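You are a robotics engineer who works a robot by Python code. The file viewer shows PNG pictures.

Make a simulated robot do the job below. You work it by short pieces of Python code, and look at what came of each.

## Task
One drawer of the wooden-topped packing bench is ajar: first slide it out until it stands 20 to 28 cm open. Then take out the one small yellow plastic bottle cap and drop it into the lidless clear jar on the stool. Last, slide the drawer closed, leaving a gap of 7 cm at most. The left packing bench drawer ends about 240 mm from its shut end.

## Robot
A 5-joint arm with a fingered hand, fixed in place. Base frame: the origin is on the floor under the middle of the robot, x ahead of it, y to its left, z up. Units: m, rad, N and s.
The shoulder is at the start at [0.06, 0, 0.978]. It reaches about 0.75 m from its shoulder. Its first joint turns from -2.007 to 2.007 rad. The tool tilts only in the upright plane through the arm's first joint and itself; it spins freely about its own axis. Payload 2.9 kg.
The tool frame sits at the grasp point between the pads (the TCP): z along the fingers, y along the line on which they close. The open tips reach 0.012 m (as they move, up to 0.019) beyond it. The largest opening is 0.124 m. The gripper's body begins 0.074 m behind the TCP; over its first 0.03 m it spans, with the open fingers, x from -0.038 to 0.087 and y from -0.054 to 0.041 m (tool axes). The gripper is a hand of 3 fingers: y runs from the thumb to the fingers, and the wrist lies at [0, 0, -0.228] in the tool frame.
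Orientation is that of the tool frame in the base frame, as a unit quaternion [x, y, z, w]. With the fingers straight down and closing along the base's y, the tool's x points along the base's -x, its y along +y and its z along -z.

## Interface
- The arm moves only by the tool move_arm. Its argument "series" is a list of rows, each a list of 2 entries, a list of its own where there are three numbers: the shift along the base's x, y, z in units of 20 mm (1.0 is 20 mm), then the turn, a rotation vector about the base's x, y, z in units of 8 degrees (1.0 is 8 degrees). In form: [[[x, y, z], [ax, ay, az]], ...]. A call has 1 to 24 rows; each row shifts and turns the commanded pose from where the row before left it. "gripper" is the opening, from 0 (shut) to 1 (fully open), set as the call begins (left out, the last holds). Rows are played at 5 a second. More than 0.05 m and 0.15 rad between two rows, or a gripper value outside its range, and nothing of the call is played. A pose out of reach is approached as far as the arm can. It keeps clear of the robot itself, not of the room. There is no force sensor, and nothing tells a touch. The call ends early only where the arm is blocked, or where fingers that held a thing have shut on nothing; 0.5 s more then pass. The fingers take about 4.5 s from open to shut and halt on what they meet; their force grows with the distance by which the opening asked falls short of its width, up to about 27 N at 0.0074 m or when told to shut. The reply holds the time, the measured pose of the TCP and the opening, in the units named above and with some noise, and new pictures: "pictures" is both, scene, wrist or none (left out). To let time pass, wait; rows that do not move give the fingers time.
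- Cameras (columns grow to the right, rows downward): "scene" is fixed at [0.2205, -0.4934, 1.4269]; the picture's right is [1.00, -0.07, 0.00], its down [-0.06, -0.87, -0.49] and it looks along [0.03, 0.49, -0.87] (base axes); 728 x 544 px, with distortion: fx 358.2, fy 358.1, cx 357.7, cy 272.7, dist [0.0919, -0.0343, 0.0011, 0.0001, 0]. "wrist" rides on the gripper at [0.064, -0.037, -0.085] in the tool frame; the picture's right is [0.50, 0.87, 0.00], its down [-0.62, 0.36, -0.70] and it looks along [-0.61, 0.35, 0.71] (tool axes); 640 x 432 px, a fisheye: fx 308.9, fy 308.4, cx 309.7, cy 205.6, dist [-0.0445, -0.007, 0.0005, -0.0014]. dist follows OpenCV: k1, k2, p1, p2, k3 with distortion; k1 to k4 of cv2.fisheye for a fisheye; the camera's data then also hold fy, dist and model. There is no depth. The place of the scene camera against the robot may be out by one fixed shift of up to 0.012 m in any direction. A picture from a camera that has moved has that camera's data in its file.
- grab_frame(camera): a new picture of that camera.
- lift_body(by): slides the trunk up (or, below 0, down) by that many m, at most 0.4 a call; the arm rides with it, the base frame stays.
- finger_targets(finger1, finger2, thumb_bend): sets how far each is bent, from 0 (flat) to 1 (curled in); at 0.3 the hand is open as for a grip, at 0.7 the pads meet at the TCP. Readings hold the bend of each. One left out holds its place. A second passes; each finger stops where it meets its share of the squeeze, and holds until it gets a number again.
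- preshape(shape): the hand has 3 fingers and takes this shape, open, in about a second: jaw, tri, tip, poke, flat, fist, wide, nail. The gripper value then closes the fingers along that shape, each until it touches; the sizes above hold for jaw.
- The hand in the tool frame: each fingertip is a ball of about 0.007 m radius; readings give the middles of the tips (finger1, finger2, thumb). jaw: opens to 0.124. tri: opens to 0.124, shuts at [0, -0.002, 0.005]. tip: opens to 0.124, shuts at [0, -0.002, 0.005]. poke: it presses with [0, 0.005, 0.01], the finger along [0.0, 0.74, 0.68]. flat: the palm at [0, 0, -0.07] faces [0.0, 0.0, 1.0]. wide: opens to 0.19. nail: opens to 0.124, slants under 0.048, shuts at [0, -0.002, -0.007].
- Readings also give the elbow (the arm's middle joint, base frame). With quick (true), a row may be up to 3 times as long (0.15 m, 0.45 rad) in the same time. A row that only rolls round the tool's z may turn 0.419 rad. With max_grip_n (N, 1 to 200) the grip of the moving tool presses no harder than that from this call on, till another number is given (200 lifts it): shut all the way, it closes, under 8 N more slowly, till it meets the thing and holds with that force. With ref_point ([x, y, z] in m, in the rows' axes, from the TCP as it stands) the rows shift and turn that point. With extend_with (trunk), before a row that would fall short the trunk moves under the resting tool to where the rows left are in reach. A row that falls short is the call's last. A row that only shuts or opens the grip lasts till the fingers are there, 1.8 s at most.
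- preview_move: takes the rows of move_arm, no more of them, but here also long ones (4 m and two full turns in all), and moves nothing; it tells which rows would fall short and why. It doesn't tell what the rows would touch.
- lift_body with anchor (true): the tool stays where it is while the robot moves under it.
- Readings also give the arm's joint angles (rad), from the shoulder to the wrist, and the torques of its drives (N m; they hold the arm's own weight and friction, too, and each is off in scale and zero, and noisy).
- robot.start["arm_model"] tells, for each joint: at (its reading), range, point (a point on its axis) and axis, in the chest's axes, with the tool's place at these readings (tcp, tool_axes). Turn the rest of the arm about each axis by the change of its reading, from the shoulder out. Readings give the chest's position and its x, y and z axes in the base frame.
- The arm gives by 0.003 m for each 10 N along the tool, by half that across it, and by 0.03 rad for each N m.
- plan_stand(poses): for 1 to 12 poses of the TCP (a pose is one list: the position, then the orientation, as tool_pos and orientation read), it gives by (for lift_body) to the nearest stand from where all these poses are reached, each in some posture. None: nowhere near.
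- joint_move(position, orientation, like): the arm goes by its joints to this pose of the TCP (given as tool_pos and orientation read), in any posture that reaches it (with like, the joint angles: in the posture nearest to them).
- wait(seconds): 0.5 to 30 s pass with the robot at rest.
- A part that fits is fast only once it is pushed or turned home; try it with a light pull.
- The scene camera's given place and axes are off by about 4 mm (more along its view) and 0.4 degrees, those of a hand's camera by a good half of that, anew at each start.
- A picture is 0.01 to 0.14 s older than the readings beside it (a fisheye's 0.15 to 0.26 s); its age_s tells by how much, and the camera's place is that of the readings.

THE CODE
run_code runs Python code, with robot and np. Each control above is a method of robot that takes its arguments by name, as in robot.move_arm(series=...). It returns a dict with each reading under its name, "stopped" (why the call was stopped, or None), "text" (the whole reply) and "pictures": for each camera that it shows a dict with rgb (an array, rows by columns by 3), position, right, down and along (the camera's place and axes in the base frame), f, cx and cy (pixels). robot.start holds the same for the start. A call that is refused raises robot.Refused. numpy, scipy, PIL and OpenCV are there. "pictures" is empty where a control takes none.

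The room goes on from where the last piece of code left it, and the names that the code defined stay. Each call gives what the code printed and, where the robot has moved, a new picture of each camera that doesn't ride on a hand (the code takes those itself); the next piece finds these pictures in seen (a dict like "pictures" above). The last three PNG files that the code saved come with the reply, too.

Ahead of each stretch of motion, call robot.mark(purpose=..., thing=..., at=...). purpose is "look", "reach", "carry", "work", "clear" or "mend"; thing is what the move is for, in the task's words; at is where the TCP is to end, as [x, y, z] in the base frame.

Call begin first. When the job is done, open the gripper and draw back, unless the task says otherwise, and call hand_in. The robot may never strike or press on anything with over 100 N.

Request:
begin()

```text
The code runs in /workdir/runs/start0.
t: 0.0
tool_pos: [0.432, 0.0707, 0.9127]
orientation: [0.0, 1.0, -0.001, 0.0]
finger_gap: 0.1239
shape: jaw
bend: [0.3, 0.3, 0.3]
fingertips: [[0.0593, 0.0337, 0.0052], [-0.0585, 0.0344, 0.0048], [-0.0003, -0.0688, 0.0055]]
joint angles: [-0.187, 0.482, 0.0, 1.602, 0.0, 1.059, -1.384]
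joint torques: [1.04, -7.61, 0.7, -2.98, 0.03, 0.04, 0.03]
elbow: [0.2238, 0.0247, 1.2253]
trunk travel left (down, up): [-0.519, 0.471]
chest position: [0.0006, 0.0016, 0.979]
chest axes: [[1.0, 0.0, -0.0006], [0.0, 1.0, -0.0014], [0.0006, 0.0014, 1.0]]
at 0 s; pictures: scene
```

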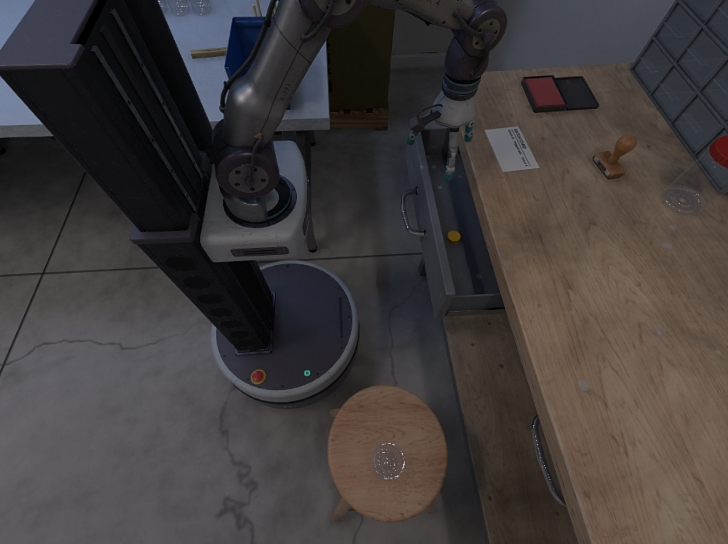

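```python
import numpy as np, cv2, json
from PIL import Image
s=robot.start
for k,v in s.items():
    if k!='pictures': print(k, v)
print(s['pictures'].keys())
for c,p in s['pictures'].items():
    print(c,{k:v for k,v in p.items() if k!='rgb'})
sc=robot.grab_frame(camera='scene')
print(sc.keys())
w=robot.grab_frame(camera='wrist')
print({k:v for k,v in w['pictures']['wrist'].items() if k!='rgb'})
Image.fromarray(w['pictures']['wrist']['rgb']).resize((1280,864),Image.LANCZOS).save('w0.png')
im=Image.fromarray(sc['pictures']['scene']['rgb'])
im.crop((360,80,560,340)).resize((1000,1300),Image.LANCZOS).save('s0.png')
im.crop((300,360,600,544)).resize((1200,736),Image.LANCZOS).save('s1.png')
```

```text
stopped None
text t: 0.0
tool_pos: [0.432, 0.0707, 0.9127]
orientation: [0.0, 1.0, -0.001, 0.0]
finger_gap: 0.1239
shape: jaw
bend: [0.3, 0.3, 0.3]
fingertips: [[0.0593, 0.0337, 0.0052], [-0.0585, 0.0344, 0.0048], [-0.0003, -0.0688, 0.0055]]
joint angles: [-0.187, 0.482, 0.0, 1.602, 0.0, 1.059, -1.384]
joint torques: [1.04, -7.61, 0.7, -2.98, 0.03, 0.04, 0.03]
elbow: [0.2238, 0.0247, 1.2253]
trunk travel left (down, up): [-0.519, 0.471]
chest position: [0.0006, 0.0016, 0.979]
chest axes: [[1.0, 0.0, -0.0006], [0.0, 1.0, -0.0014], [0.0006, 0.0014, 1.0]]
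t 0.0
tool_pos [0.432, 0.0707, 0.9127]
orientation [0.0, 1.0, -0.001, 0.0]
finger_gap 0.1239
shape jaw
bend [0.3, 0.3, 0.3]
fingertips [[0.0593, 0.0337, 0.0052], [-0.0585, 0.0344, 0.0048], [-0.0003, -0.0688, 0.0055]]
joint angles [-0.187, 0.482, 0.0, 1.602, 0.0, 1.059, -1.384]
joint torques [1.04, -7.61, 0.7, -2.98, 0.03, 0.04, 0.03]
elbow [0.2238, 0.0247, 1.2253]
trunk travel left (down, up) [-0.519, 0.471]
chest position [0.0006, 0.0016, 0.979]
chest axes [[1.0, 0.0, -0.0006], [0.0, 1.0, -0.0014], [0.0006, 0.0014, 1.0]]
arm_model {'at': [-0.18675, 0.48119, 0.0, 1.60169, 0.0, 1.05854, -1.38387], 'range': [[-1.95477, 1.95477], [-0.31416, 2.70526], [0.0, 0.0], [0.03491, 2.56563], [0.0, 0.0], [-2.00713, 2.00713], [-3.00197, 3.00197]], 'point': [[0.0595, -0.0012, -0.0999], [0.0594, -0.0013, 0.0001], [0.0995, 0.0061, 0.0783], [0.2216, 0.029, 0.2454], [0.2995, 0.0437, 0.2388], [0.4313, 0.0688, 0.1635], [0.4313, 0.0688, 0.0935]], 'axis': [[0.0006, 0.0014, -1.0], [-0.1857, 0.9826, 0.0012], [0.0, 0.0, 0.0], [-0.1857, 0.9826, 0.0012], [0.0, 0.0, 0.0], [-0.1857, 0.9826, 0.0012], [0.0007, 0.0014, -1.0]], 'slides': [False, False, False, False, False, False, False], 'tcp': [0.4315, 0.0691, -0.0646], 'tool_axes': [[-1.0, 0.0, -0.0007], [0.0, 1.0, 0.0014], [0.0007, 0.0014, -1.0]]}
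dict_keys(['scene', 'wrist'])
scene {'position': array([ 0.2205, -0.4934,  1.4269]), 'right': array([ 0.9976, -0.069 ,  0.    ]), 'down': array([-0.06  , -0.8675, -0.4937]), 'along': array([ 0.0341,  0.4925, -0.8696]), 'f': 358.2, 'cx': 357.7, 'cy': 272.7, 'fy': 358.1, 'dist': array([ 0.0919, -0.0343,  0.0011,  0.0001,  0.    ]), 'model': 'radial', 'age_s': 0.103}
wrist {'position': array([0.3696, 0.034 , 0.9974]), 'right': array([-0.5004,  0.8658, -0.0009]), 'down': array([0.6173, 0.3575, 0.7009]), 'along': array([ 0.6071,  0.3501, -0.7133]), 'f': 308.9, 'cx': 309.7, 'cy': 205.6, 'fy': 308.4, 'dist': array([-0.0445, -0.007 ,  0.0005, -0.0014]), 'model': 'fisheye', 'age_s': 0.243}
dict_keys(['stopped', 'text', 'taken', 'pictures'])
{'position': array([0.3696, 0.034 , 0.9974]), 'right': array([-0.5004,  0.8658, -0.0009]), 'down': array([0.6173, 0.3575, 0.7009]), 'along': array([ 0.6071,  0.3501, -0.7133]), 'f': 308.9, 'cx': 309.7, 'cy': 205.6, 'fy': 308.4, 'dist': array([-0.0445, -0.007 ,  0.0005, -0.0014]), 'model': 'fisheye', 'age_s': 0.243}
at 0 s; pictures: w0.png, s0.png, s1.png
```

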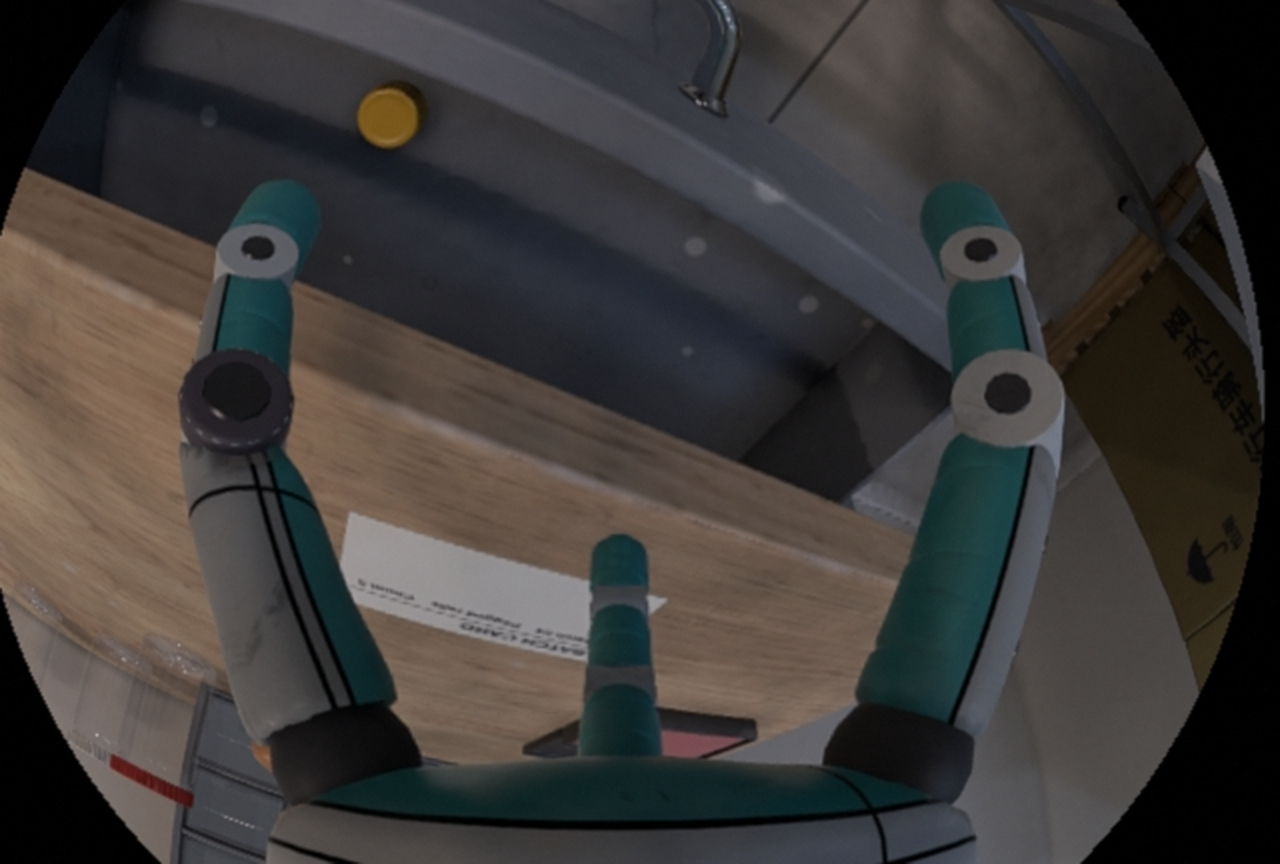

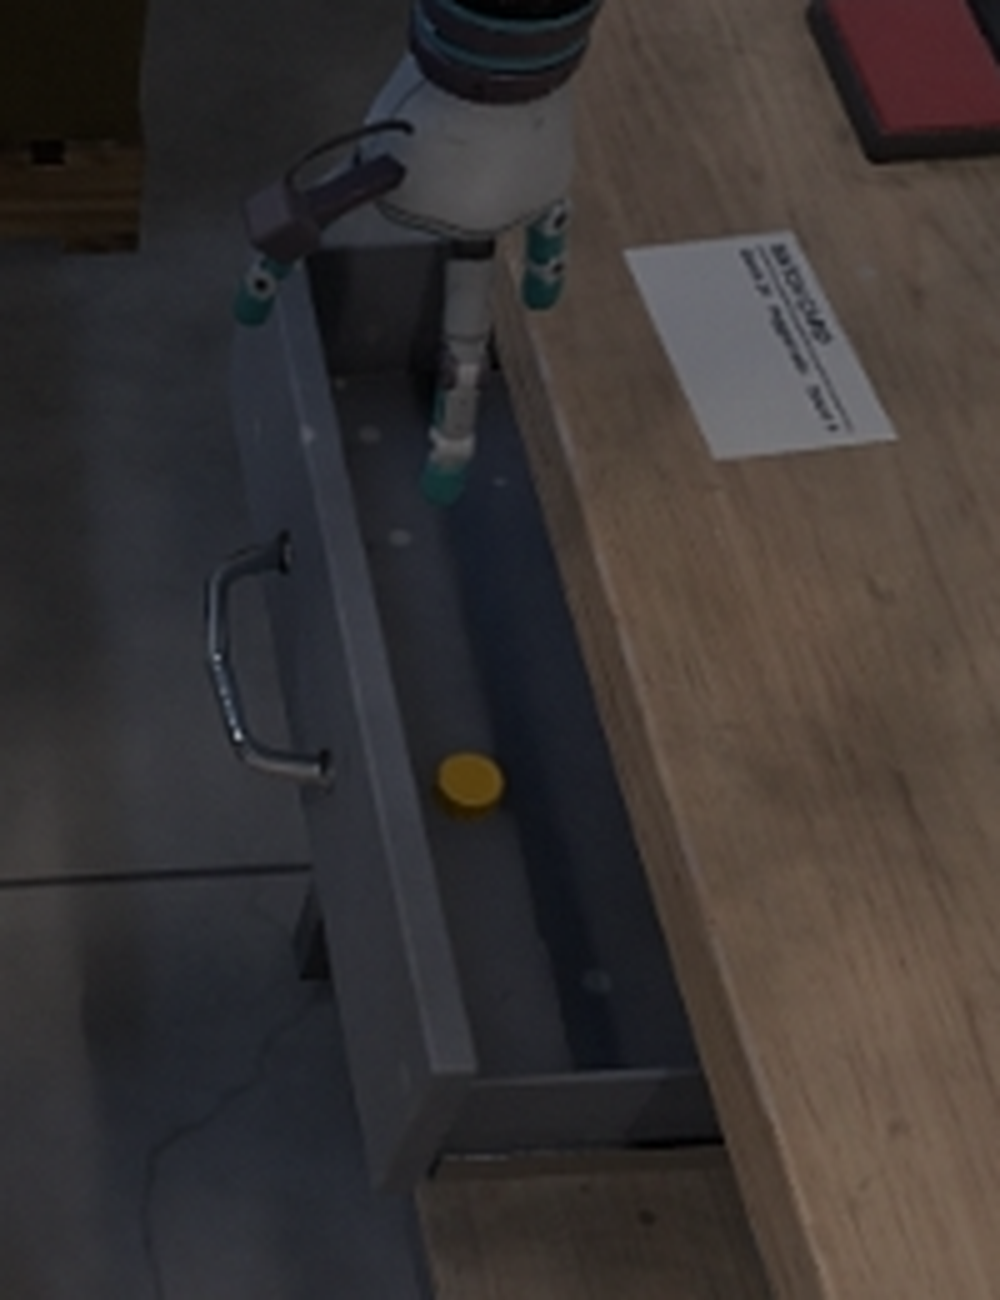

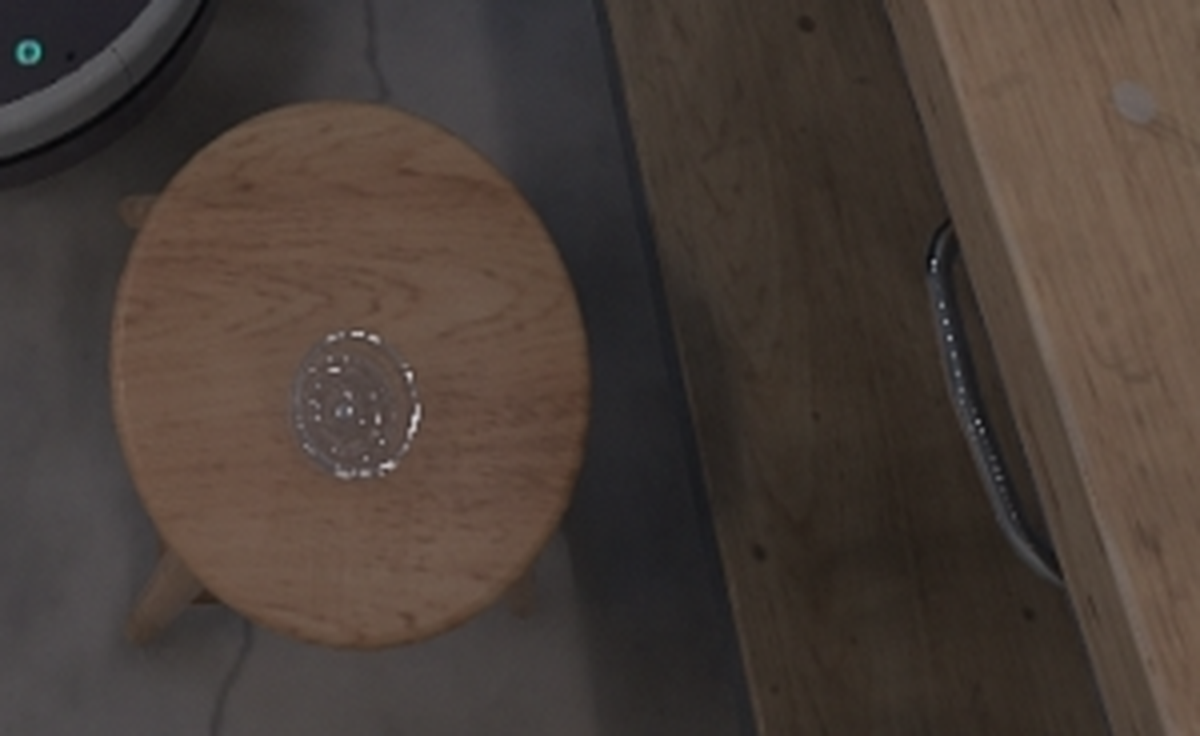

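```python
def ray(p,uv):
    K=np.array([[p['f'],0,p['cx']],[0,p['fy'],p['cy']],[0,0,1.]])
    pt=np.array(uv,float).reshape(1,1,2)
    if p['model']=='fisheye':
        x=(uv[0]-p['cx'])/p['f']; y=(uv[1]-p['cy'])/p['fy']; td=np.hypot(x,y); k=p['dist']; t=td
        for _ in range(30):
            f=t*(1+k[0]*t**2+k[1]*t**4+k[2]*t**6+k[3]*t**8)-td
            t-=f/(1+3*k[0]*t**2+5*k[1]*t**4+7*k[2]*t**6+9*k[3]*t**8)
        c=np.array([np.sin(t)*x/td,np.sin(t)*y/td,np.cos(t)])
    else:
        n=cv2.undistortPointsIter(pt,K,np.array(p['dist']),None,None,(3,100,1e-10)).ravel()
        c=np.array([n[0],n[1],1.])
    d=c[0]*p['right']+c[1]*p['down']+c[2]*p['along']
    return np.array(p['position']),d/np.linalg.norm(d)
def proj(p,X):
    X=np.atleast_2d(np.array(X,float))-p['position']
    c=np.stack([X@p['right'],X@p['down'],X@p['along']],1)
    k=p['dist']
    if p['model']=='fisheye':
        r=np.hypot(c[:,0],c[:,1]); t=np.arctan2(r,c[:,2]); td=t*(1+k[0]*t**2+k[1]*t**4+k[2]*t**6+k[3]*t**8)
        return np.stack([p['f']*td*c[:,0]/r+p['cx'],p['fy']*td*c[:,1]/r+p['cy']],1)
    K=np.array([[p['f'],0,p['cx']],[0,p['fy'],p['cy']],[0,0,1.]])
    return cv2.projectPoints(c,np.zeros(3),np.zeros(3),K,np.array(k))[0].reshape(-1,2)
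def tri(*obs):
    A=np.zeros((3,3));b=np.zeros(3);R=[ray(p,uv) for p,uv in obs]
    for o,d in R:
        M=np.eye(3)-np.outer(d,d);A+=M;b+=M@o
    X=np.linalg.solve(A,b)
    return X.round(4),[round(float(np.linalg.norm(np.cross(X-o,d))),4) for o,d in R]
def onz(p,uv,z):
    o,d=ray(p,uv);return (o+d*(z-o[2])/d[2]).round(4)
def avg(cam,n=8):
    ps=[robot.grab_frame(camera=cam)['pictures'][cam] for _ in range(n)]
    p=dict(ps[-1]);p['rgb']=np.mean([q['rgb'] for q in ps],0)
    for k in('position','right','down','along'):p[k]=np.mean([q[k] for q in ps],0)
    return p
from PIL import ImageDraw
def crop(p,box,sc,name,gam=0.7,pts=None,grid=10):
    a=(255*(np.clip(p['rgb'],0,255)/255.)**gam).astype(np.uint8)
    im=Image.fromarray(a).crop(box).resize((int((box[2]-box[0])*sc),int((box[3]-box[1])*sc)),Image.BICUBIC)
    d=ImageDraw.Draw(im)
    for u in range(-(-box[0]//grid)*grid,box[2],grid):
        x=(u-box[0]+.5)*sc;d.line([x,0,x,8],fill='yellow');d.text((x+2,8),str(u),fill='yellow')
    for v in range(-(-box[1]//grid)*grid,box[3],grid):
        y=(v-box[1]+.5)*sc;d.line([0,y,8,y],fill='yellow');d.text((10,y-5),str(v),fill='yellow')
    if pts is not None:
        for u,v in pts:
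            x=(u-box[0]+.5)*sc;y=(v-box[1]+.5)*sc;d.ellipse([x-2,y-2,x+2,y+2],fill='red')
    im.save(name)
S0=avg('scene');W0=avg('wrist')
def s_(x,y):return (360+x/5-.5,80+y/5-.5)
def w_(x,y):return (x/2-.5,y/2-.5)
for n,a,b in [('cap',s_(470,780),w_(388,117)),('foot far',s_(284,553),w_(704,100)),('spot1',s_(400,538),w_(695,246)),('spot2',s_(369,434),w_(808,304)),('spot3',s_(597,982),w_(209,116)),('spot4',s_(500,482),w_(687,351)),('spot front',s_(308,435),w_(767,191)),('card1',s_(718,460),w_(350,513)),('card2',s_(624,250),w_(667,598))]:
    print(n,tri((S0,a),(W0,b)))
tp=np.array(s['tool_pos']);tips=[tp+np.array(t)*[-1,1,-1] for t in s['fingertips']]
crop(S0,(390,100,520,240),8,'a.png',pts=proj(S0,tips))
crop(S0,(390,200,520,340),8,'b.png')
crop(W0,(0,0,640,432),2,'c.png',pts=proj(W0,tips),grid=50)
```

```text
cap (array([ 0.4789, -0.02  ,  0.7405]), [0.0023, 0.0023])
foot far (array([0.4028, 0.0892, 0.7788]), [0.0024, 0.0024])
spot1 (array([0.4762, 0.1385, 0.7313]), [0.0023, 0.0023])
spot2 (array([0.4707, 0.2067, 0.7363]), [0.0022, 0.0022])
spot3 (array([ 0.5171, -0.1233,  0.7281]), [0.0023, 0.0023])
spot4 (array([0.5323, 0.1699, 0.7345]), [0.0019, 0.0019])
spot front (array([0.4066, 0.1041, 0.8383]), [0.0019, 0.0019])
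card1 (array([0.5551, 0.0333, 0.882 ]), [0.0014, 0.0014])
card2 (array([0.5435, 0.155 , 0.8845]), [0.0, 0.0])
at 0 s; pictures: a.png, b.png, c.png
```

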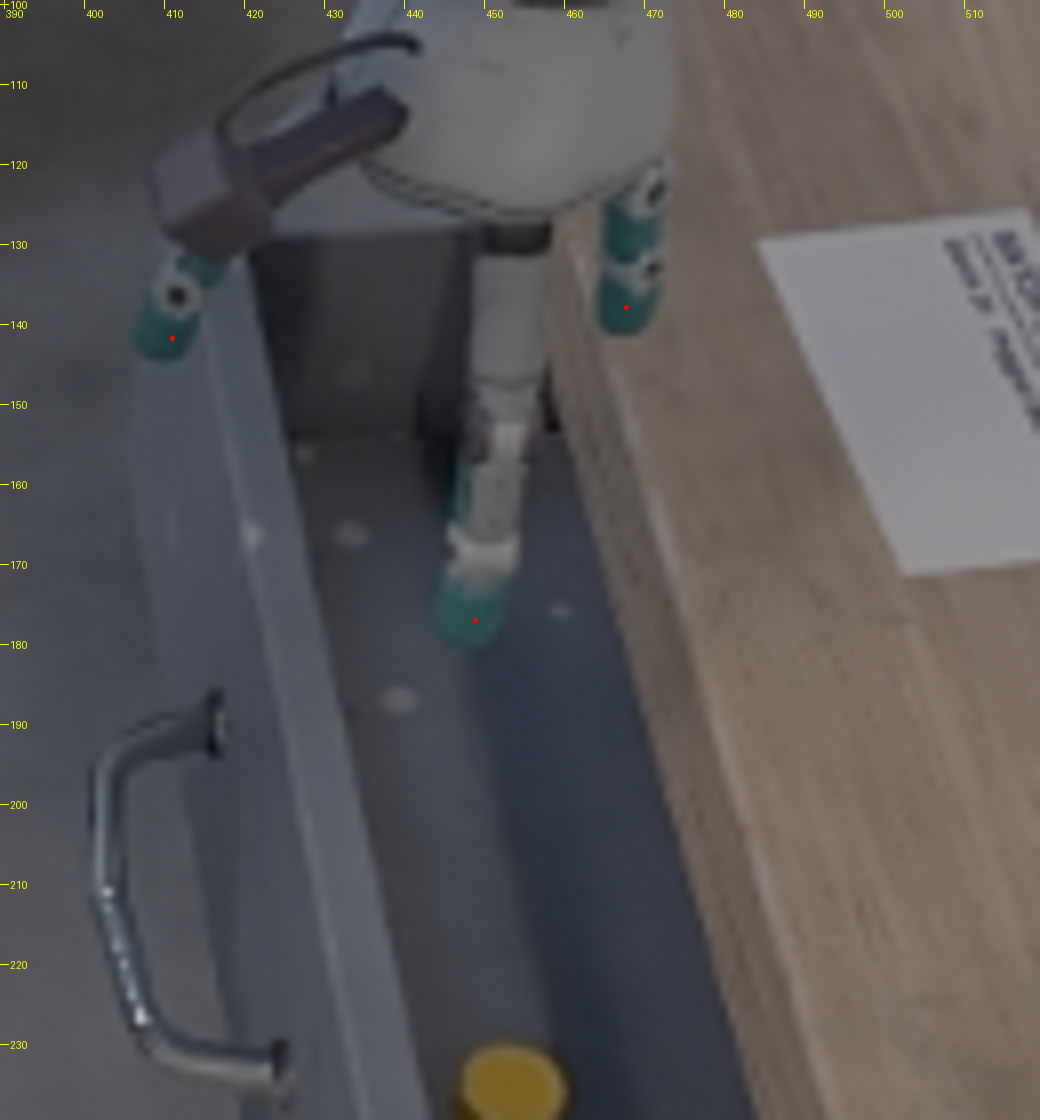

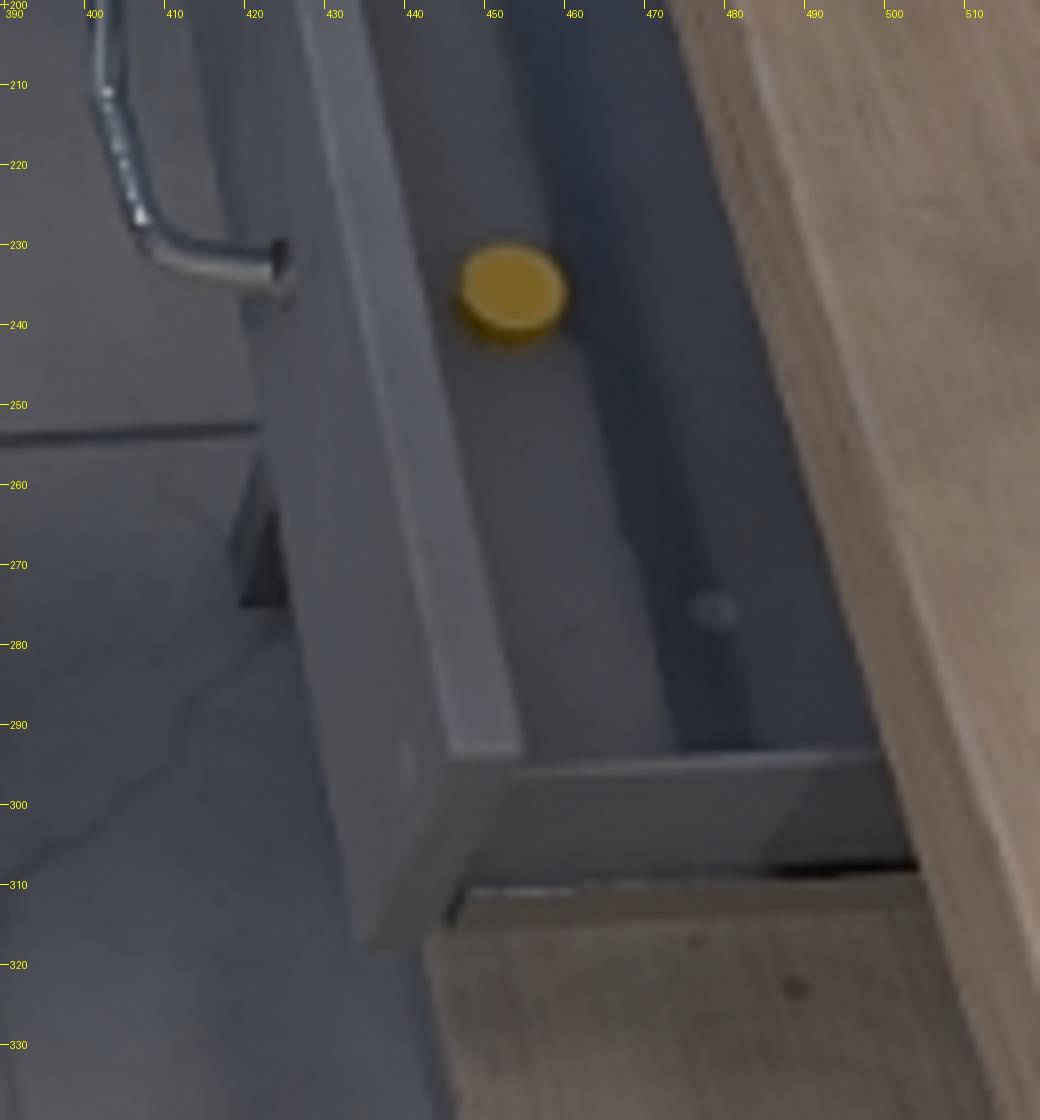

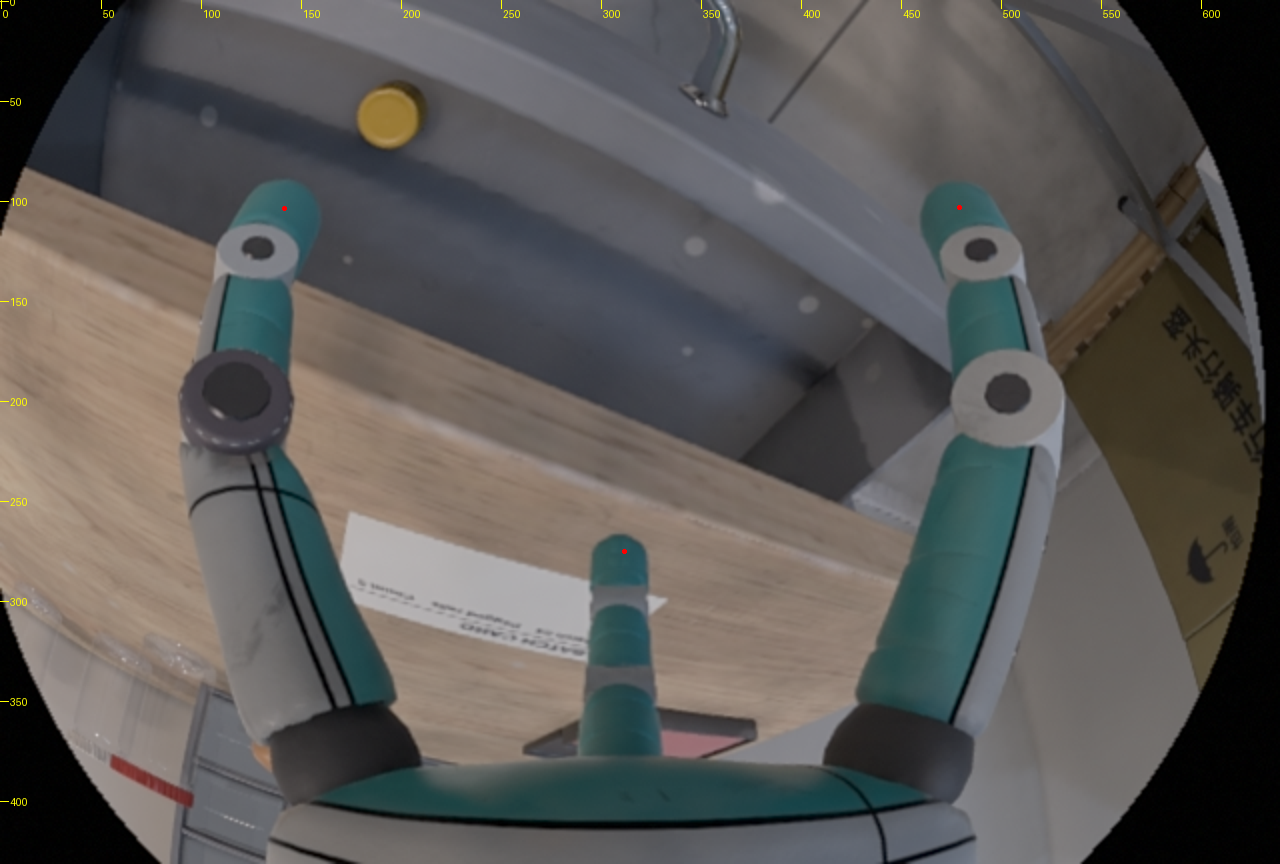

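```python
from scipy.optimize import least_squares
from scipy.spatial.transform import Rotation as Rot
def adj(p,x,local=False):
    q=dict(p);B=np.stack([p['right'],p['down'],p['along']],1)
    dp=B@x[:3]; R=Rot.from_rotvec(B@x[3:6]).as_matrix()
    q['position']=p['position']+dp
    for k in('right','down','along'):q[k]=R@p[k]
    return q
def a_(x,y):return (390+x/8-.5,100+y/8-.5)
def b_(x,y):return (390+x/8-.5,200+y/8-.5)
pairs=[(b_(513,286),w_(388,117)),(a_(216,724),w_(704,100)),(a_(400,699),w_(695,246)),(a_(351,534),w_(808,304)),(b_(714,610),w_(209,116)),(a_(560,610),w_(687,351)),(a_(252,536),w_(767,191)),(a_(903,577),w_(350,513)),(a_(757,240),w_(668,598)),(a_(304,453),w_(867,323))]
tipS=[a_(163,335),a_(623,308),a_(467,619)]; tipW=[w_(957,217),w_(619,560),w_(284,215)]
def res(x):
    S=adj(S0,x[:6]);W=adj(W0,x[6:12]);r=[]
    for i,(a,b) in enumerate(pairs):
        X=x[12+3*i:15+3*i]; r+=list((proj(S,X)[0]-a)/.3)+list((proj(W,X)[0]-b)/.6)
    r+=list((proj(S,tips)-tipS).ravel()/.6)+list((proj(W,tips)-tipW).ravel()/3)
    r+=list(x[:3]/.007)+list(x[3:6]/.006)+list(x[6:9]/.002)+list(x[9:12]/.0035)
    return r
x0=np.r_[np.zeros(12),np.ravel([tri((S0,a),(W0,b))[0] for a,b in pairs])]
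o=least_squares(res,x0);print(o.x[:12].round(4),o.cost);print(o.x[12:].reshape(-1,3).round(4))
xS=o.x[:6];xW=o.x[6:12]
S=adj(S0,xS);W=adj(W0,xW)
for z in(.83,.84,.85):
  print('front top',z,[onz(S,u,z) for u in[b_(450,754),b_(524,752),a_(205,350),a_(245,250)]], [onz(W,w_(*u),z) for u in [(200,8),(500,110),(800,275),(940,365)]])
print('front bottom',[onz(S,b_(357,950),z) for z in(.70,.71,.72,.73)])
for z in (.78,):
  print('handle',[onz(S,u,z) for u in[a_(216,724),a_(150,742),a_(110,780),a_(108,890),a_(125,960),a_(145,1025),a_(190,1062),a_(282,1070)]])
print('bench edge',[onz(S,u,.882) for u in[a_(610,390),a_(700,650),b_(770,110),b_(905,550),b_(1000,830),(565,477),(577,512)]])
crop(S0,(510,400,610,544),8,'a.png')
crop(S0,(320,375,460,535),7,'b.png')
crop(S0,(360,430,420,490),16,'c.png',gam=1)
```

```text
[ 0.0015 -0.0018  0.0016 -0.0026  0.0022 -0.0024  0.0004 -0.0017 -0.0003
  0.0009  0.0014  0.0004] 3.157588128747274
[[ 0.4795 -0.0199  0.7401]
 [ 0.4032  0.0882  0.7795]
 [ 0.4772  0.1394  0.7292]
 [ 0.4733  0.211   0.73  ]
 [ 0.5176 -0.1232  0.7276]
 [ 0.5353  0.1734  0.7289]
 [ 0.4067  0.1036  0.8379]
 [ 0.5557  0.0337  0.8805]
 [ 0.5475  0.1595  0.8798]
 [ 0.4644  0.2514  0.7278]]
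front top 0.83 [array([ 0.4057, -0.2106,  0.83  ]), array([ 0.4226, -0.2112,  0.83  ]), array([0.4064, 0.1867, 0.83  ]), array([0.4244, 0.2282, 0.83  ])] [array([ 0.4251, -0.0795,  0.83  ]), array([0.4251, 0.0284, 0.83  ]), array([0.4264, 0.1346, 0.83  ]), array([0.4247, 0.2105, 0.83  ])]
front top 0.84 [array([ 0.4026, -0.2153,  0.84  ]), array([ 0.4193, -0.2159,  0.84  ]), array([0.4034, 0.1754, 0.84  ]), array([0.421 , 0.2161, 0.84  ])] [array([ 0.4217, -0.0727,  0.84  ]), array([0.4216, 0.0287, 0.84  ]), array([0.4229, 0.1285, 0.84  ]), array([0.4213, 0.1998, 0.84  ])]
front top 0.85 [array([ 0.3995, -0.22  ,  0.85  ]), array([ 0.4159, -0.2205,  0.85  ]), array([0.4003, 0.164 , 0.85  ]), array([0.4176, 0.204 , 0.85  ])] [array([ 0.4183, -0.0659,  0.85  ]), array([0.4182, 0.029 , 0.85  ]), array([0.4194, 0.1225, 0.85  ]), array([0.4179, 0.1892, 0.85  ])]
front bottom [array([ 0.4095, -0.2061,  0.7   ]), array([ 0.4069, -0.21  ,  0.71  ]), array([ 0.4044, -0.2139,  0.72  ]), array([ 0.4018, -0.2179,  0.73  ])]
handle [array([0.4031, 0.0878, 0.78  ]), array([0.3828, 0.0823, 0.78  ]), array([0.3692, 0.0687, 0.78  ]), array([0.3635, 0.0282, 0.78  ]), array([0.3651, 0.0031, 0.78  ]), array([ 0.3676, -0.0198,  0.78  ]), array([ 0.3783, -0.0331,  0.78  ]), array([ 0.4031, -0.0376,  0.78  ])]
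bench edge [array([0.4951, 0.1039, 0.882 ]), array([0.4985, 0.0113, 0.882 ]), array([ 0.4965, -0.0712,  0.882 ]), array([ 0.4964, -0.1924,  0.882 ]), array([ 0.4977, -0.2591,  0.882 ]), array([ 0.489 , -0.5015,  0.882 ]), array([ 0.4898, -0.5379,  0.882 ])]
at 0 s; pictures: a.png, b.png, c.png
```

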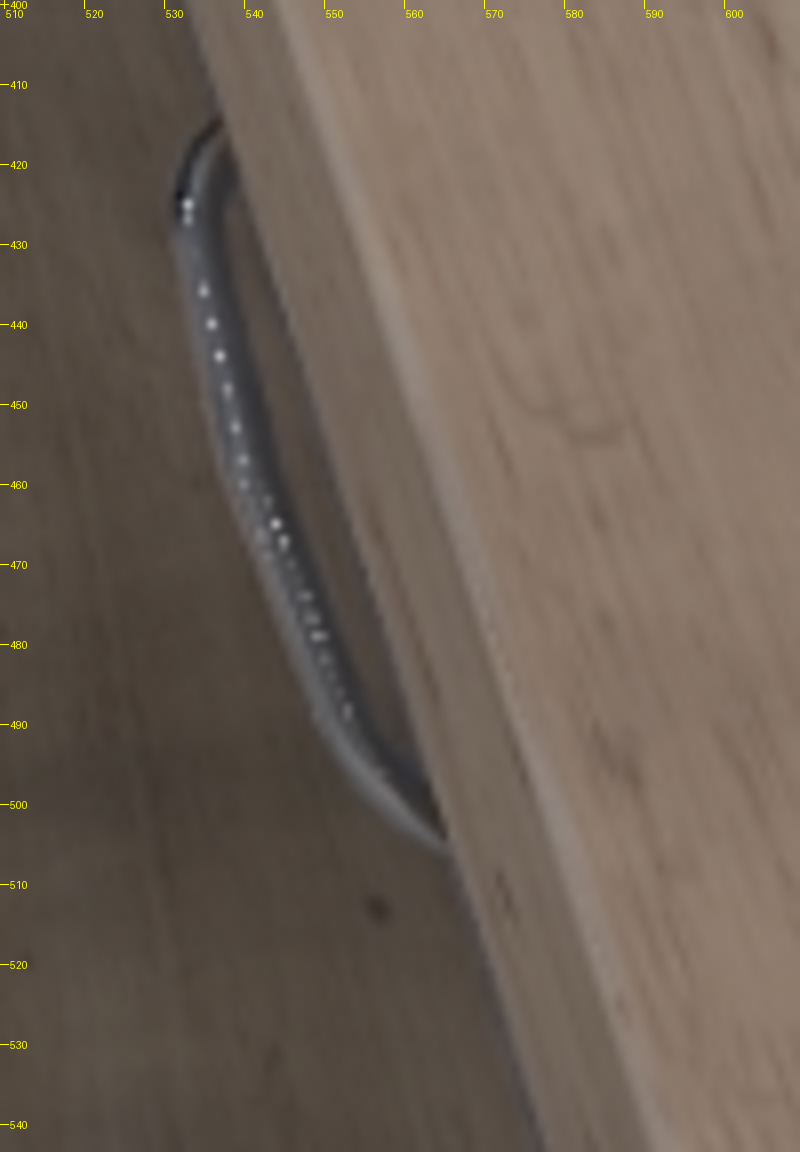

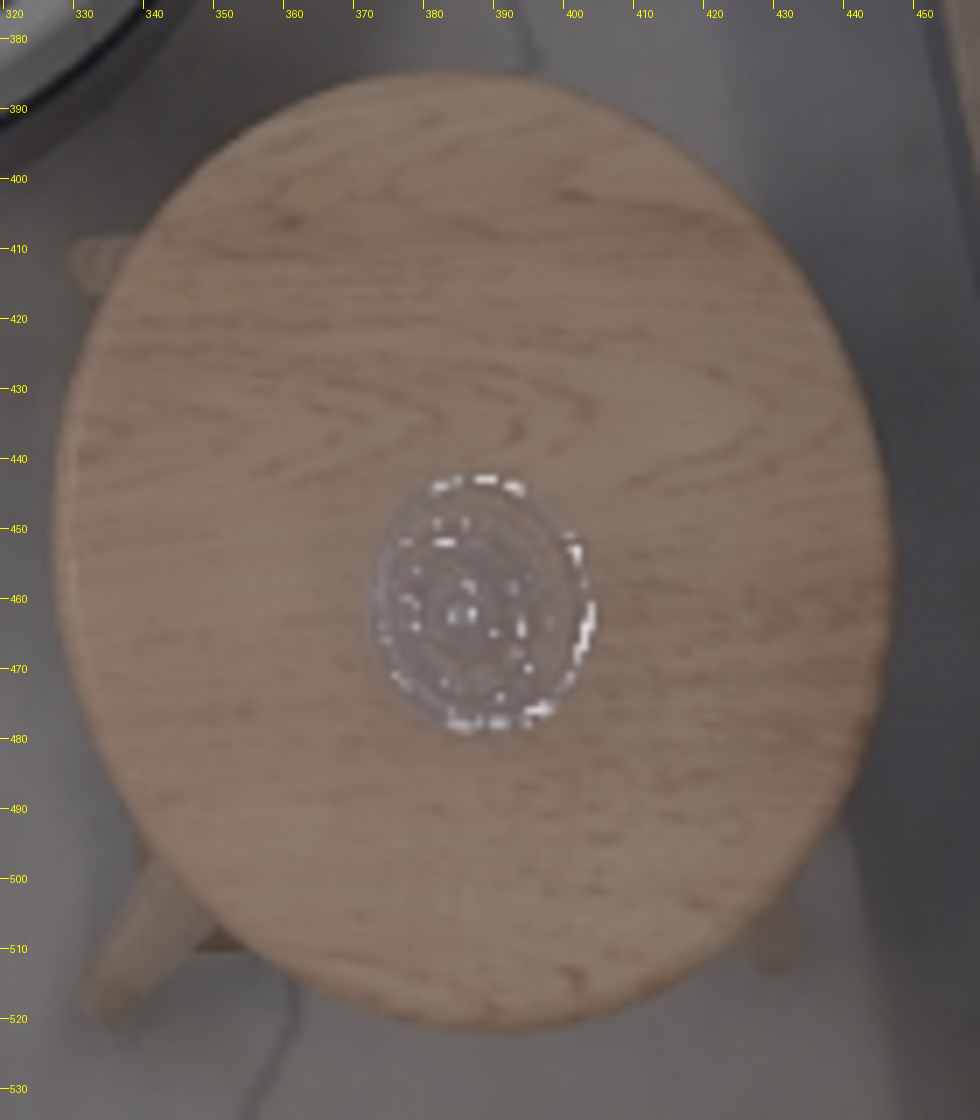

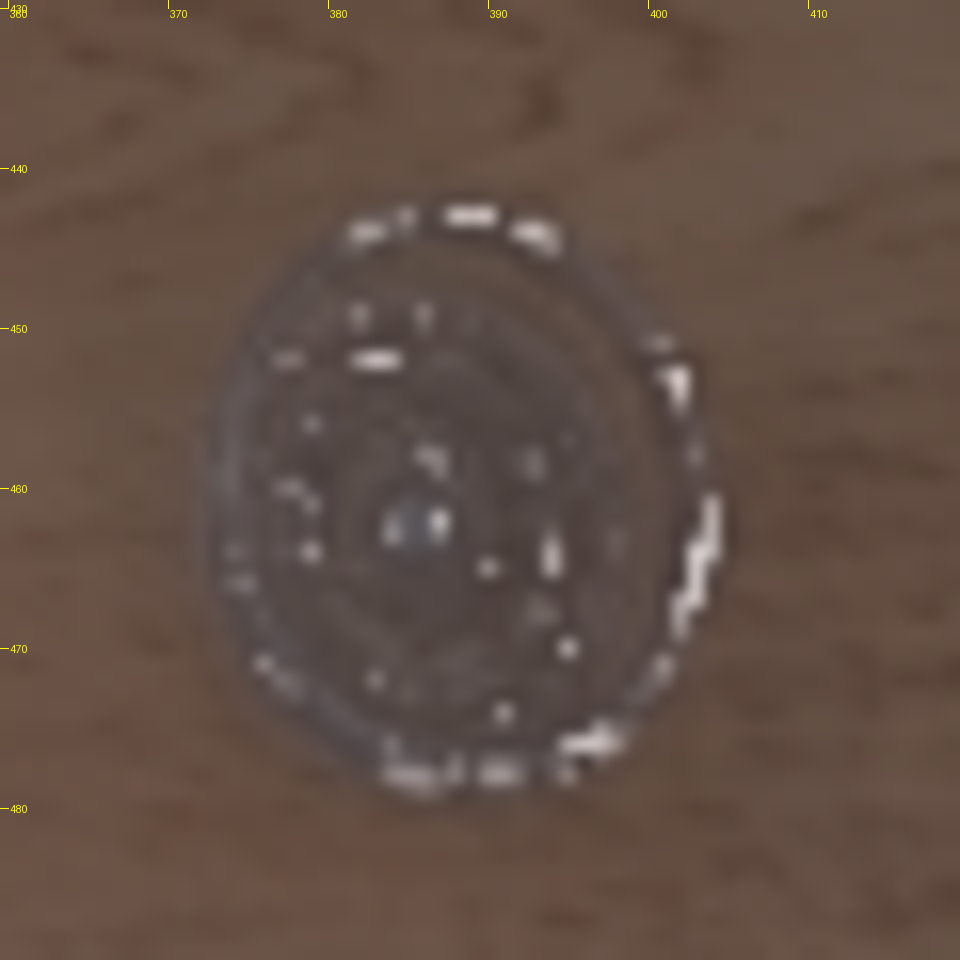

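```python
print('shut handle',[onz(S,(510+x/8-.5,400+y/8-.5),.78) for x,y in[(198,215),(218,350),(248,485),(292,600),(338,715)]])
print('bar width',[onz(S,(510+x/8-.5,400+y/8-.5),.78) for x,y in[(222,490),(272,475)]])
def circ(P):
    P=np.array(P);A=np.c_[2*P[:,:2],np.ones(len(P))];c=np.linalg.lstsq(A,(P[:,:2]**2).sum(1),rcond=None)[0]
    return c[:2].round(4),round(float(np.sqrt(c[2]+c[0]**2+c[1]**2)),4)
rimS=[(360+x/16-.5,430+y/16-.5) for x,y in[(368,232),(470,215),(535,233),(678,382),(710,520),(690,600),(590,742),(500,775),(415,775),(265,665),(238,580),(232,470)]]
stoolS=[(320+x/7-.5,375+y/7-.5) for x,y in[(440,70),(200,170),(54,540),(160,860),(490,1032),(760,915),(893,550),(780,240)]]
for z in(.45,.5,.55,.6,.65,.7,.75):
    print(z,'rim',circ([onz(S,u,z) for u in rimS]),'stool',circ([onz(S,u,z) for u in stoolS]),'bottom',onz(S,(385.4,462.2),z))
print('legs',[onz(S,(320+x/7-.5,375+y/7-.5),0) for x,y in[(95,265),(105,1000),(770,950)]])
print('cap',[onz(S,b_(*u),.741) for u in[(461,286),(566,290),(510,245),(516,330)]],circ([onz(W,w_(*u),.741) for u in[(357,117),(388,87),(419,117),(388,149)]]))
crop(S0,(120,100,380,420),4,'a.png',grid=20)
crop(W0,(165,30,225,90),14,'b.png')
crop(S0,(0,0,728,544),2,'c.png',grid=50)
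```

```text
shut handle [array([ 0.5163, -0.4329,  0.78  ]), array([ 0.5121, -0.457 ,  0.78  ]), array([ 0.5101, -0.4801,  0.78  ]), array([ 0.5118, -0.4991,  0.78  ]), array([ 0.5139, -0.5174,  0.78  ])]
bar width [array([ 0.5048, -0.4807,  0.78  ]), array([ 0.5152, -0.4786,  0.78  ])]
0.45 rim (array([ 0.3008, -0.4563]), 0.0358) stool (array([ 0.2996, -0.4279]), 0.1441) bottom [ 0.2931 -0.4599  0.45  ]
0.5 rim (array([ 0.2968, -0.4581]), 0.034) stool (array([ 0.2957, -0.4312]), 0.1367) bottom [ 0.2894 -0.4615  0.5   ]
0.55 rim (array([ 0.2927, -0.4598]), 0.0322) stool (array([ 0.2917, -0.4344]), 0.1293) bottom [ 0.2858 -0.4631  0.55  ]
0.6 rim (array([ 0.2887, -0.4616]), 0.0303) stool (array([ 0.2877, -0.4377]), 0.1219) bottom [ 0.2822 -0.4647  0.6   ]
0.65 rim (array([ 0.2847, -0.4634]), 0.0285) stool (array([ 0.2838, -0.4409]), 0.1145) bottom [ 0.2785 -0.4663  0.65  ]
0.7 rim (array([ 0.2806, -0.4652]), 0.0267) stool (array([ 0.2798, -0.4441]), 0.1072) bottom [ 0.2749 -0.4679  0.7   ]
0.75 rim (array([ 0.2766, -0.467 ]), 0.0248) stool (array([ 0.2758, -0.4473]), 0.0998) bottom [ 0.2713 -0.4695  0.75  ]
legs [array([ 0.1499, -0.275 ,  0.    ]), array([ 0.1453, -0.5851,  0.    ]), array([ 0.4536, -0.5864,  0.    ])]
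cap [array([ 0.4646, -0.0195,  0.741 ]), array([ 0.4943, -0.023 ,  0.741 ]), array([ 0.4814, -0.006 ,  0.741 ]), array([ 0.4773, -0.0358,  0.741 ])] (array([ 0.4797, -0.0198]), 0.0151)
at 0 s; pictures: a.png, b.png, c.png
```

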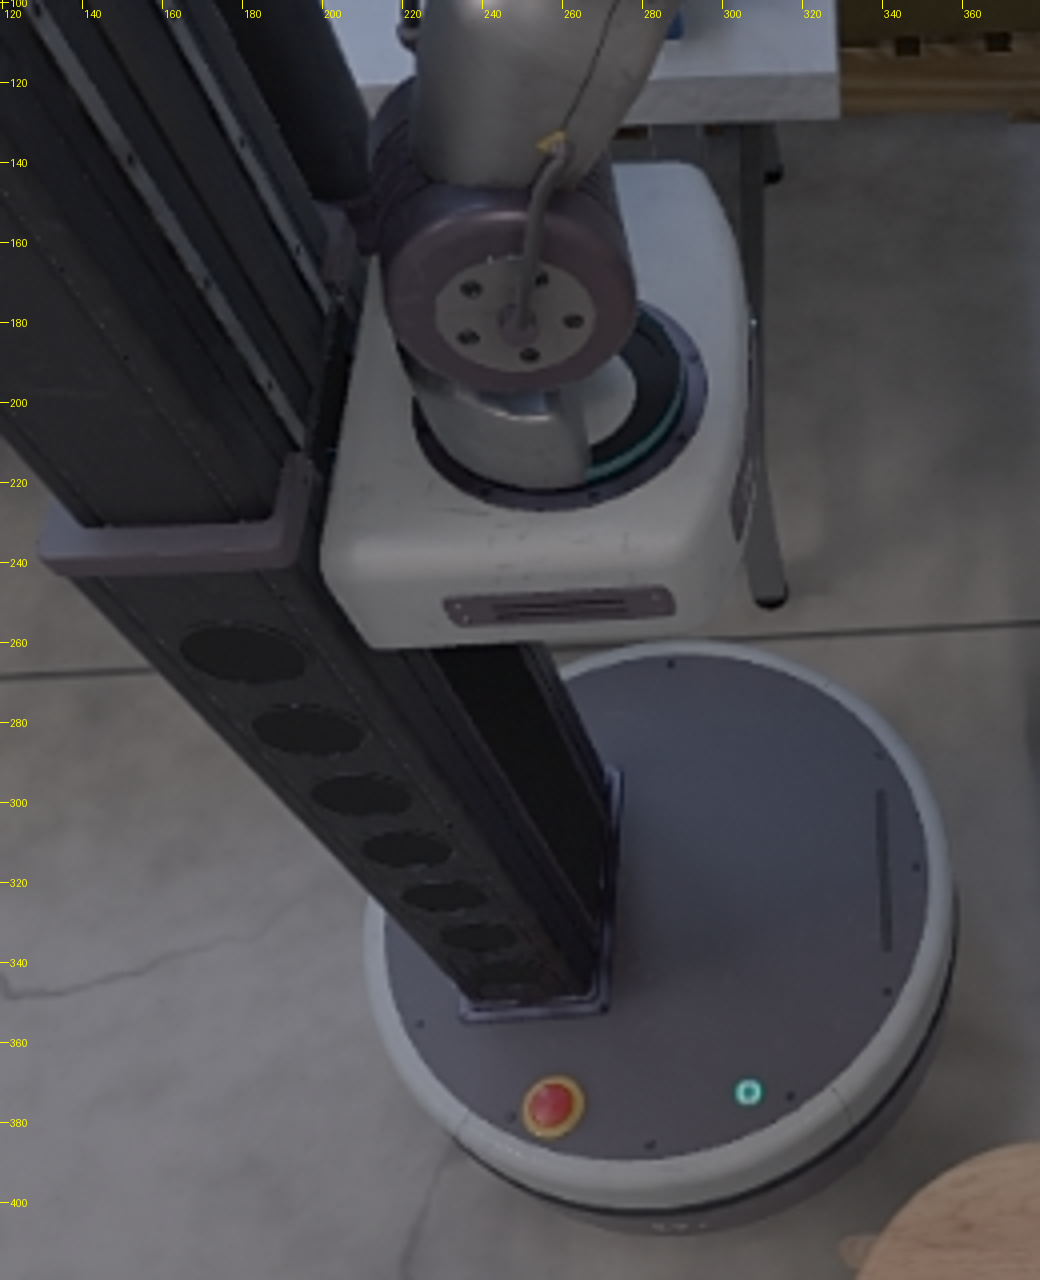

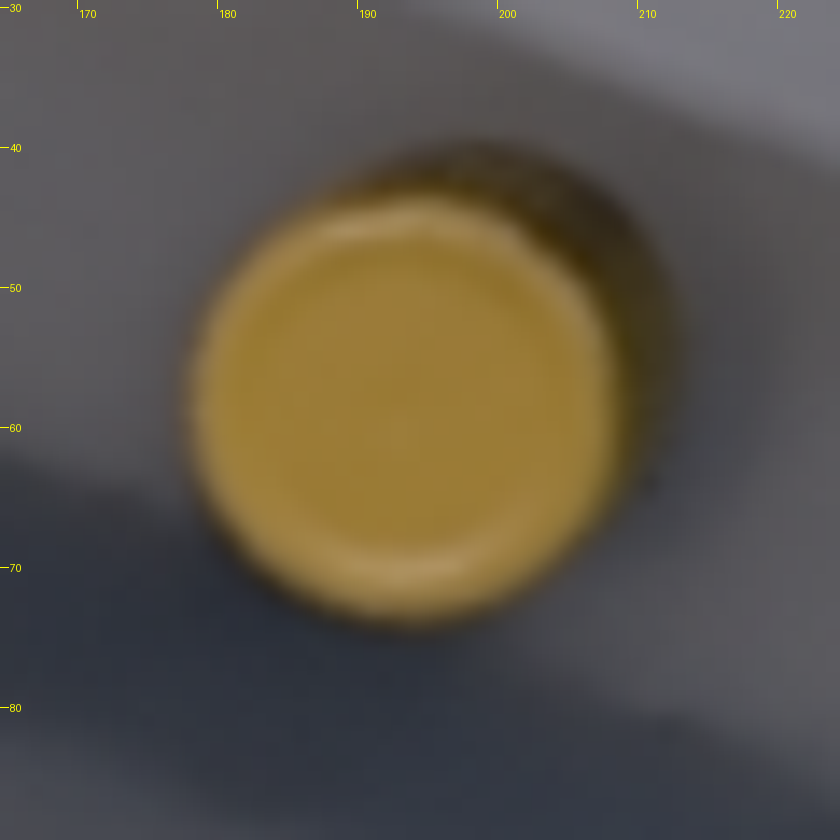

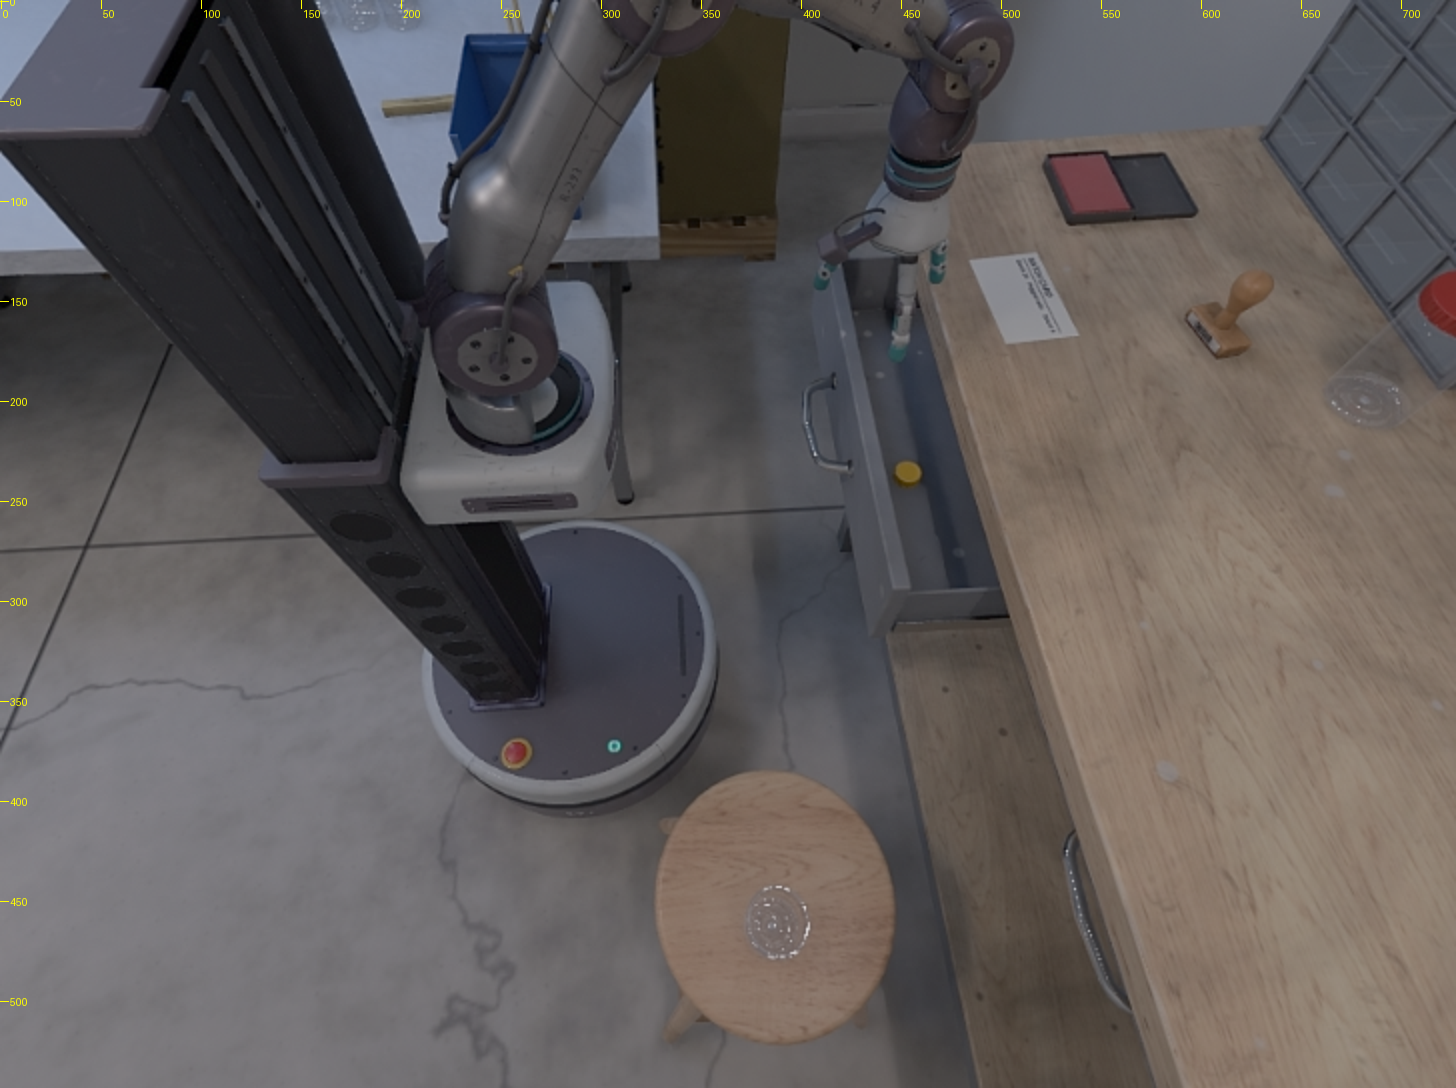

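```python
R0=Rot.from_matrix(np.diag([-1.,1,-1]))
def ori(p,tilt,spin):
    az=np.arctan2(p[1]-0.0003,p[0]-0.06)
    return Rot.from_rotvec([0,0,az])*Rot.from_rotvec([0,-np.radians(tilt),0])*Rot.from_rotvec([0,0,np.radians(spin)-az])*R0
def pose(q): return list(map(float,q[:3]))+list(map(float,ori(q[:3],q[3],q[4]).as_quat()))
cur=np.array([0.432,0.0707,0.9127,0,0.])
def rows_of(Q,start=None):
    a=cur if start is None else np.array(start,float);out=[]
    for q in Q:
        q=np.array(q,float)
        dr=(ori(q[:3],q[3],q[4])*ori(a[:3],a[3],a[4]).inv()).as_rotvec()
        out.append([list(map(float,(q[:3]-a[:3])/.02)),list(map(float,np.degrees(dr)/8))]);a=q
    return out
def ease(n,r=.3):
    t=(np.arange(n)+.5)/n;v=np.minimum(1,np.minimum(t,1-t)/r);return np.cumsum(v)/v.sum()
def line(b,n,a=None):
    a=cur if a is None else np.array(a,float)
    return [a+(np.array(b,float)-a)*u for u in ease(n)]
def show(r):
    print(r['text'] if r.get('stopped') else {k:r[k] for k in('t','tool_pos','orientation','finger_gap','bend','fingertips','joint angles','joint torques','chest position')})
def go(Q,**kw):
    global cur,last
    r=robot.move_arm(series=rows_of(Q),**kw);cur=np.array(Q[-1],float);last=r;show(r)
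    print('cmd',cur.round(4),'err',(np.array(r['tool_pos'])-cur[:3]).round(4),np.degrees((Rot.from_quat(r['orientation'])*ori(cur[:3],cur[3],cur[4]).inv()).as_rotvec()).round(2))
    return r
keys=[[.369,.025,.775,8,-90],[.291,.025,.775,8,-90],[.291,.025,.87,5,-90],[.402,-.02,.87,0,-120],[.402,-.02,.745,0,-120],[.293,-.46,.575,10,-150],[.5,.025,.78,45,-90]]
print(robot.plan_stand(poses=[pose(k) for k in keys]))
Q=line([.363,.025,.9127,8,-90],16)
print(robot.preview_move(series=rows_of(Q))['text'])
up=[np.array(k)+[0,0,.10,0,0] for k in keys]
print(robot.preview_move(series=rows_of([Q[-1]]+up))['text'])
```

```text
{'stopped': None, 'text': 'by: -0.1', 'by': -0.1, 'pictures': {}}
every row is in reach
fingertips at the last pose, as now bent (base frame): [[0.397, 0.084, 0.914], [0.397, -0.034, 0.912], [0.295, 0.025, 0.899]]
would fall short: row 8 (row 8: the arm can't take that pose from this posture; short by 0.505 m and 1.117 rad; another posture of the arm reaches the last pose; with extend_with the robot looks for a place from which the rows are in reach)
fingertips at the last pose, as now bent (base frame): [[0.527, 0.084, 0.903], [0.529, -0.034, 0.899], [0.455, 0.026, 0.828]]
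at 0 s; pictures: scene
```

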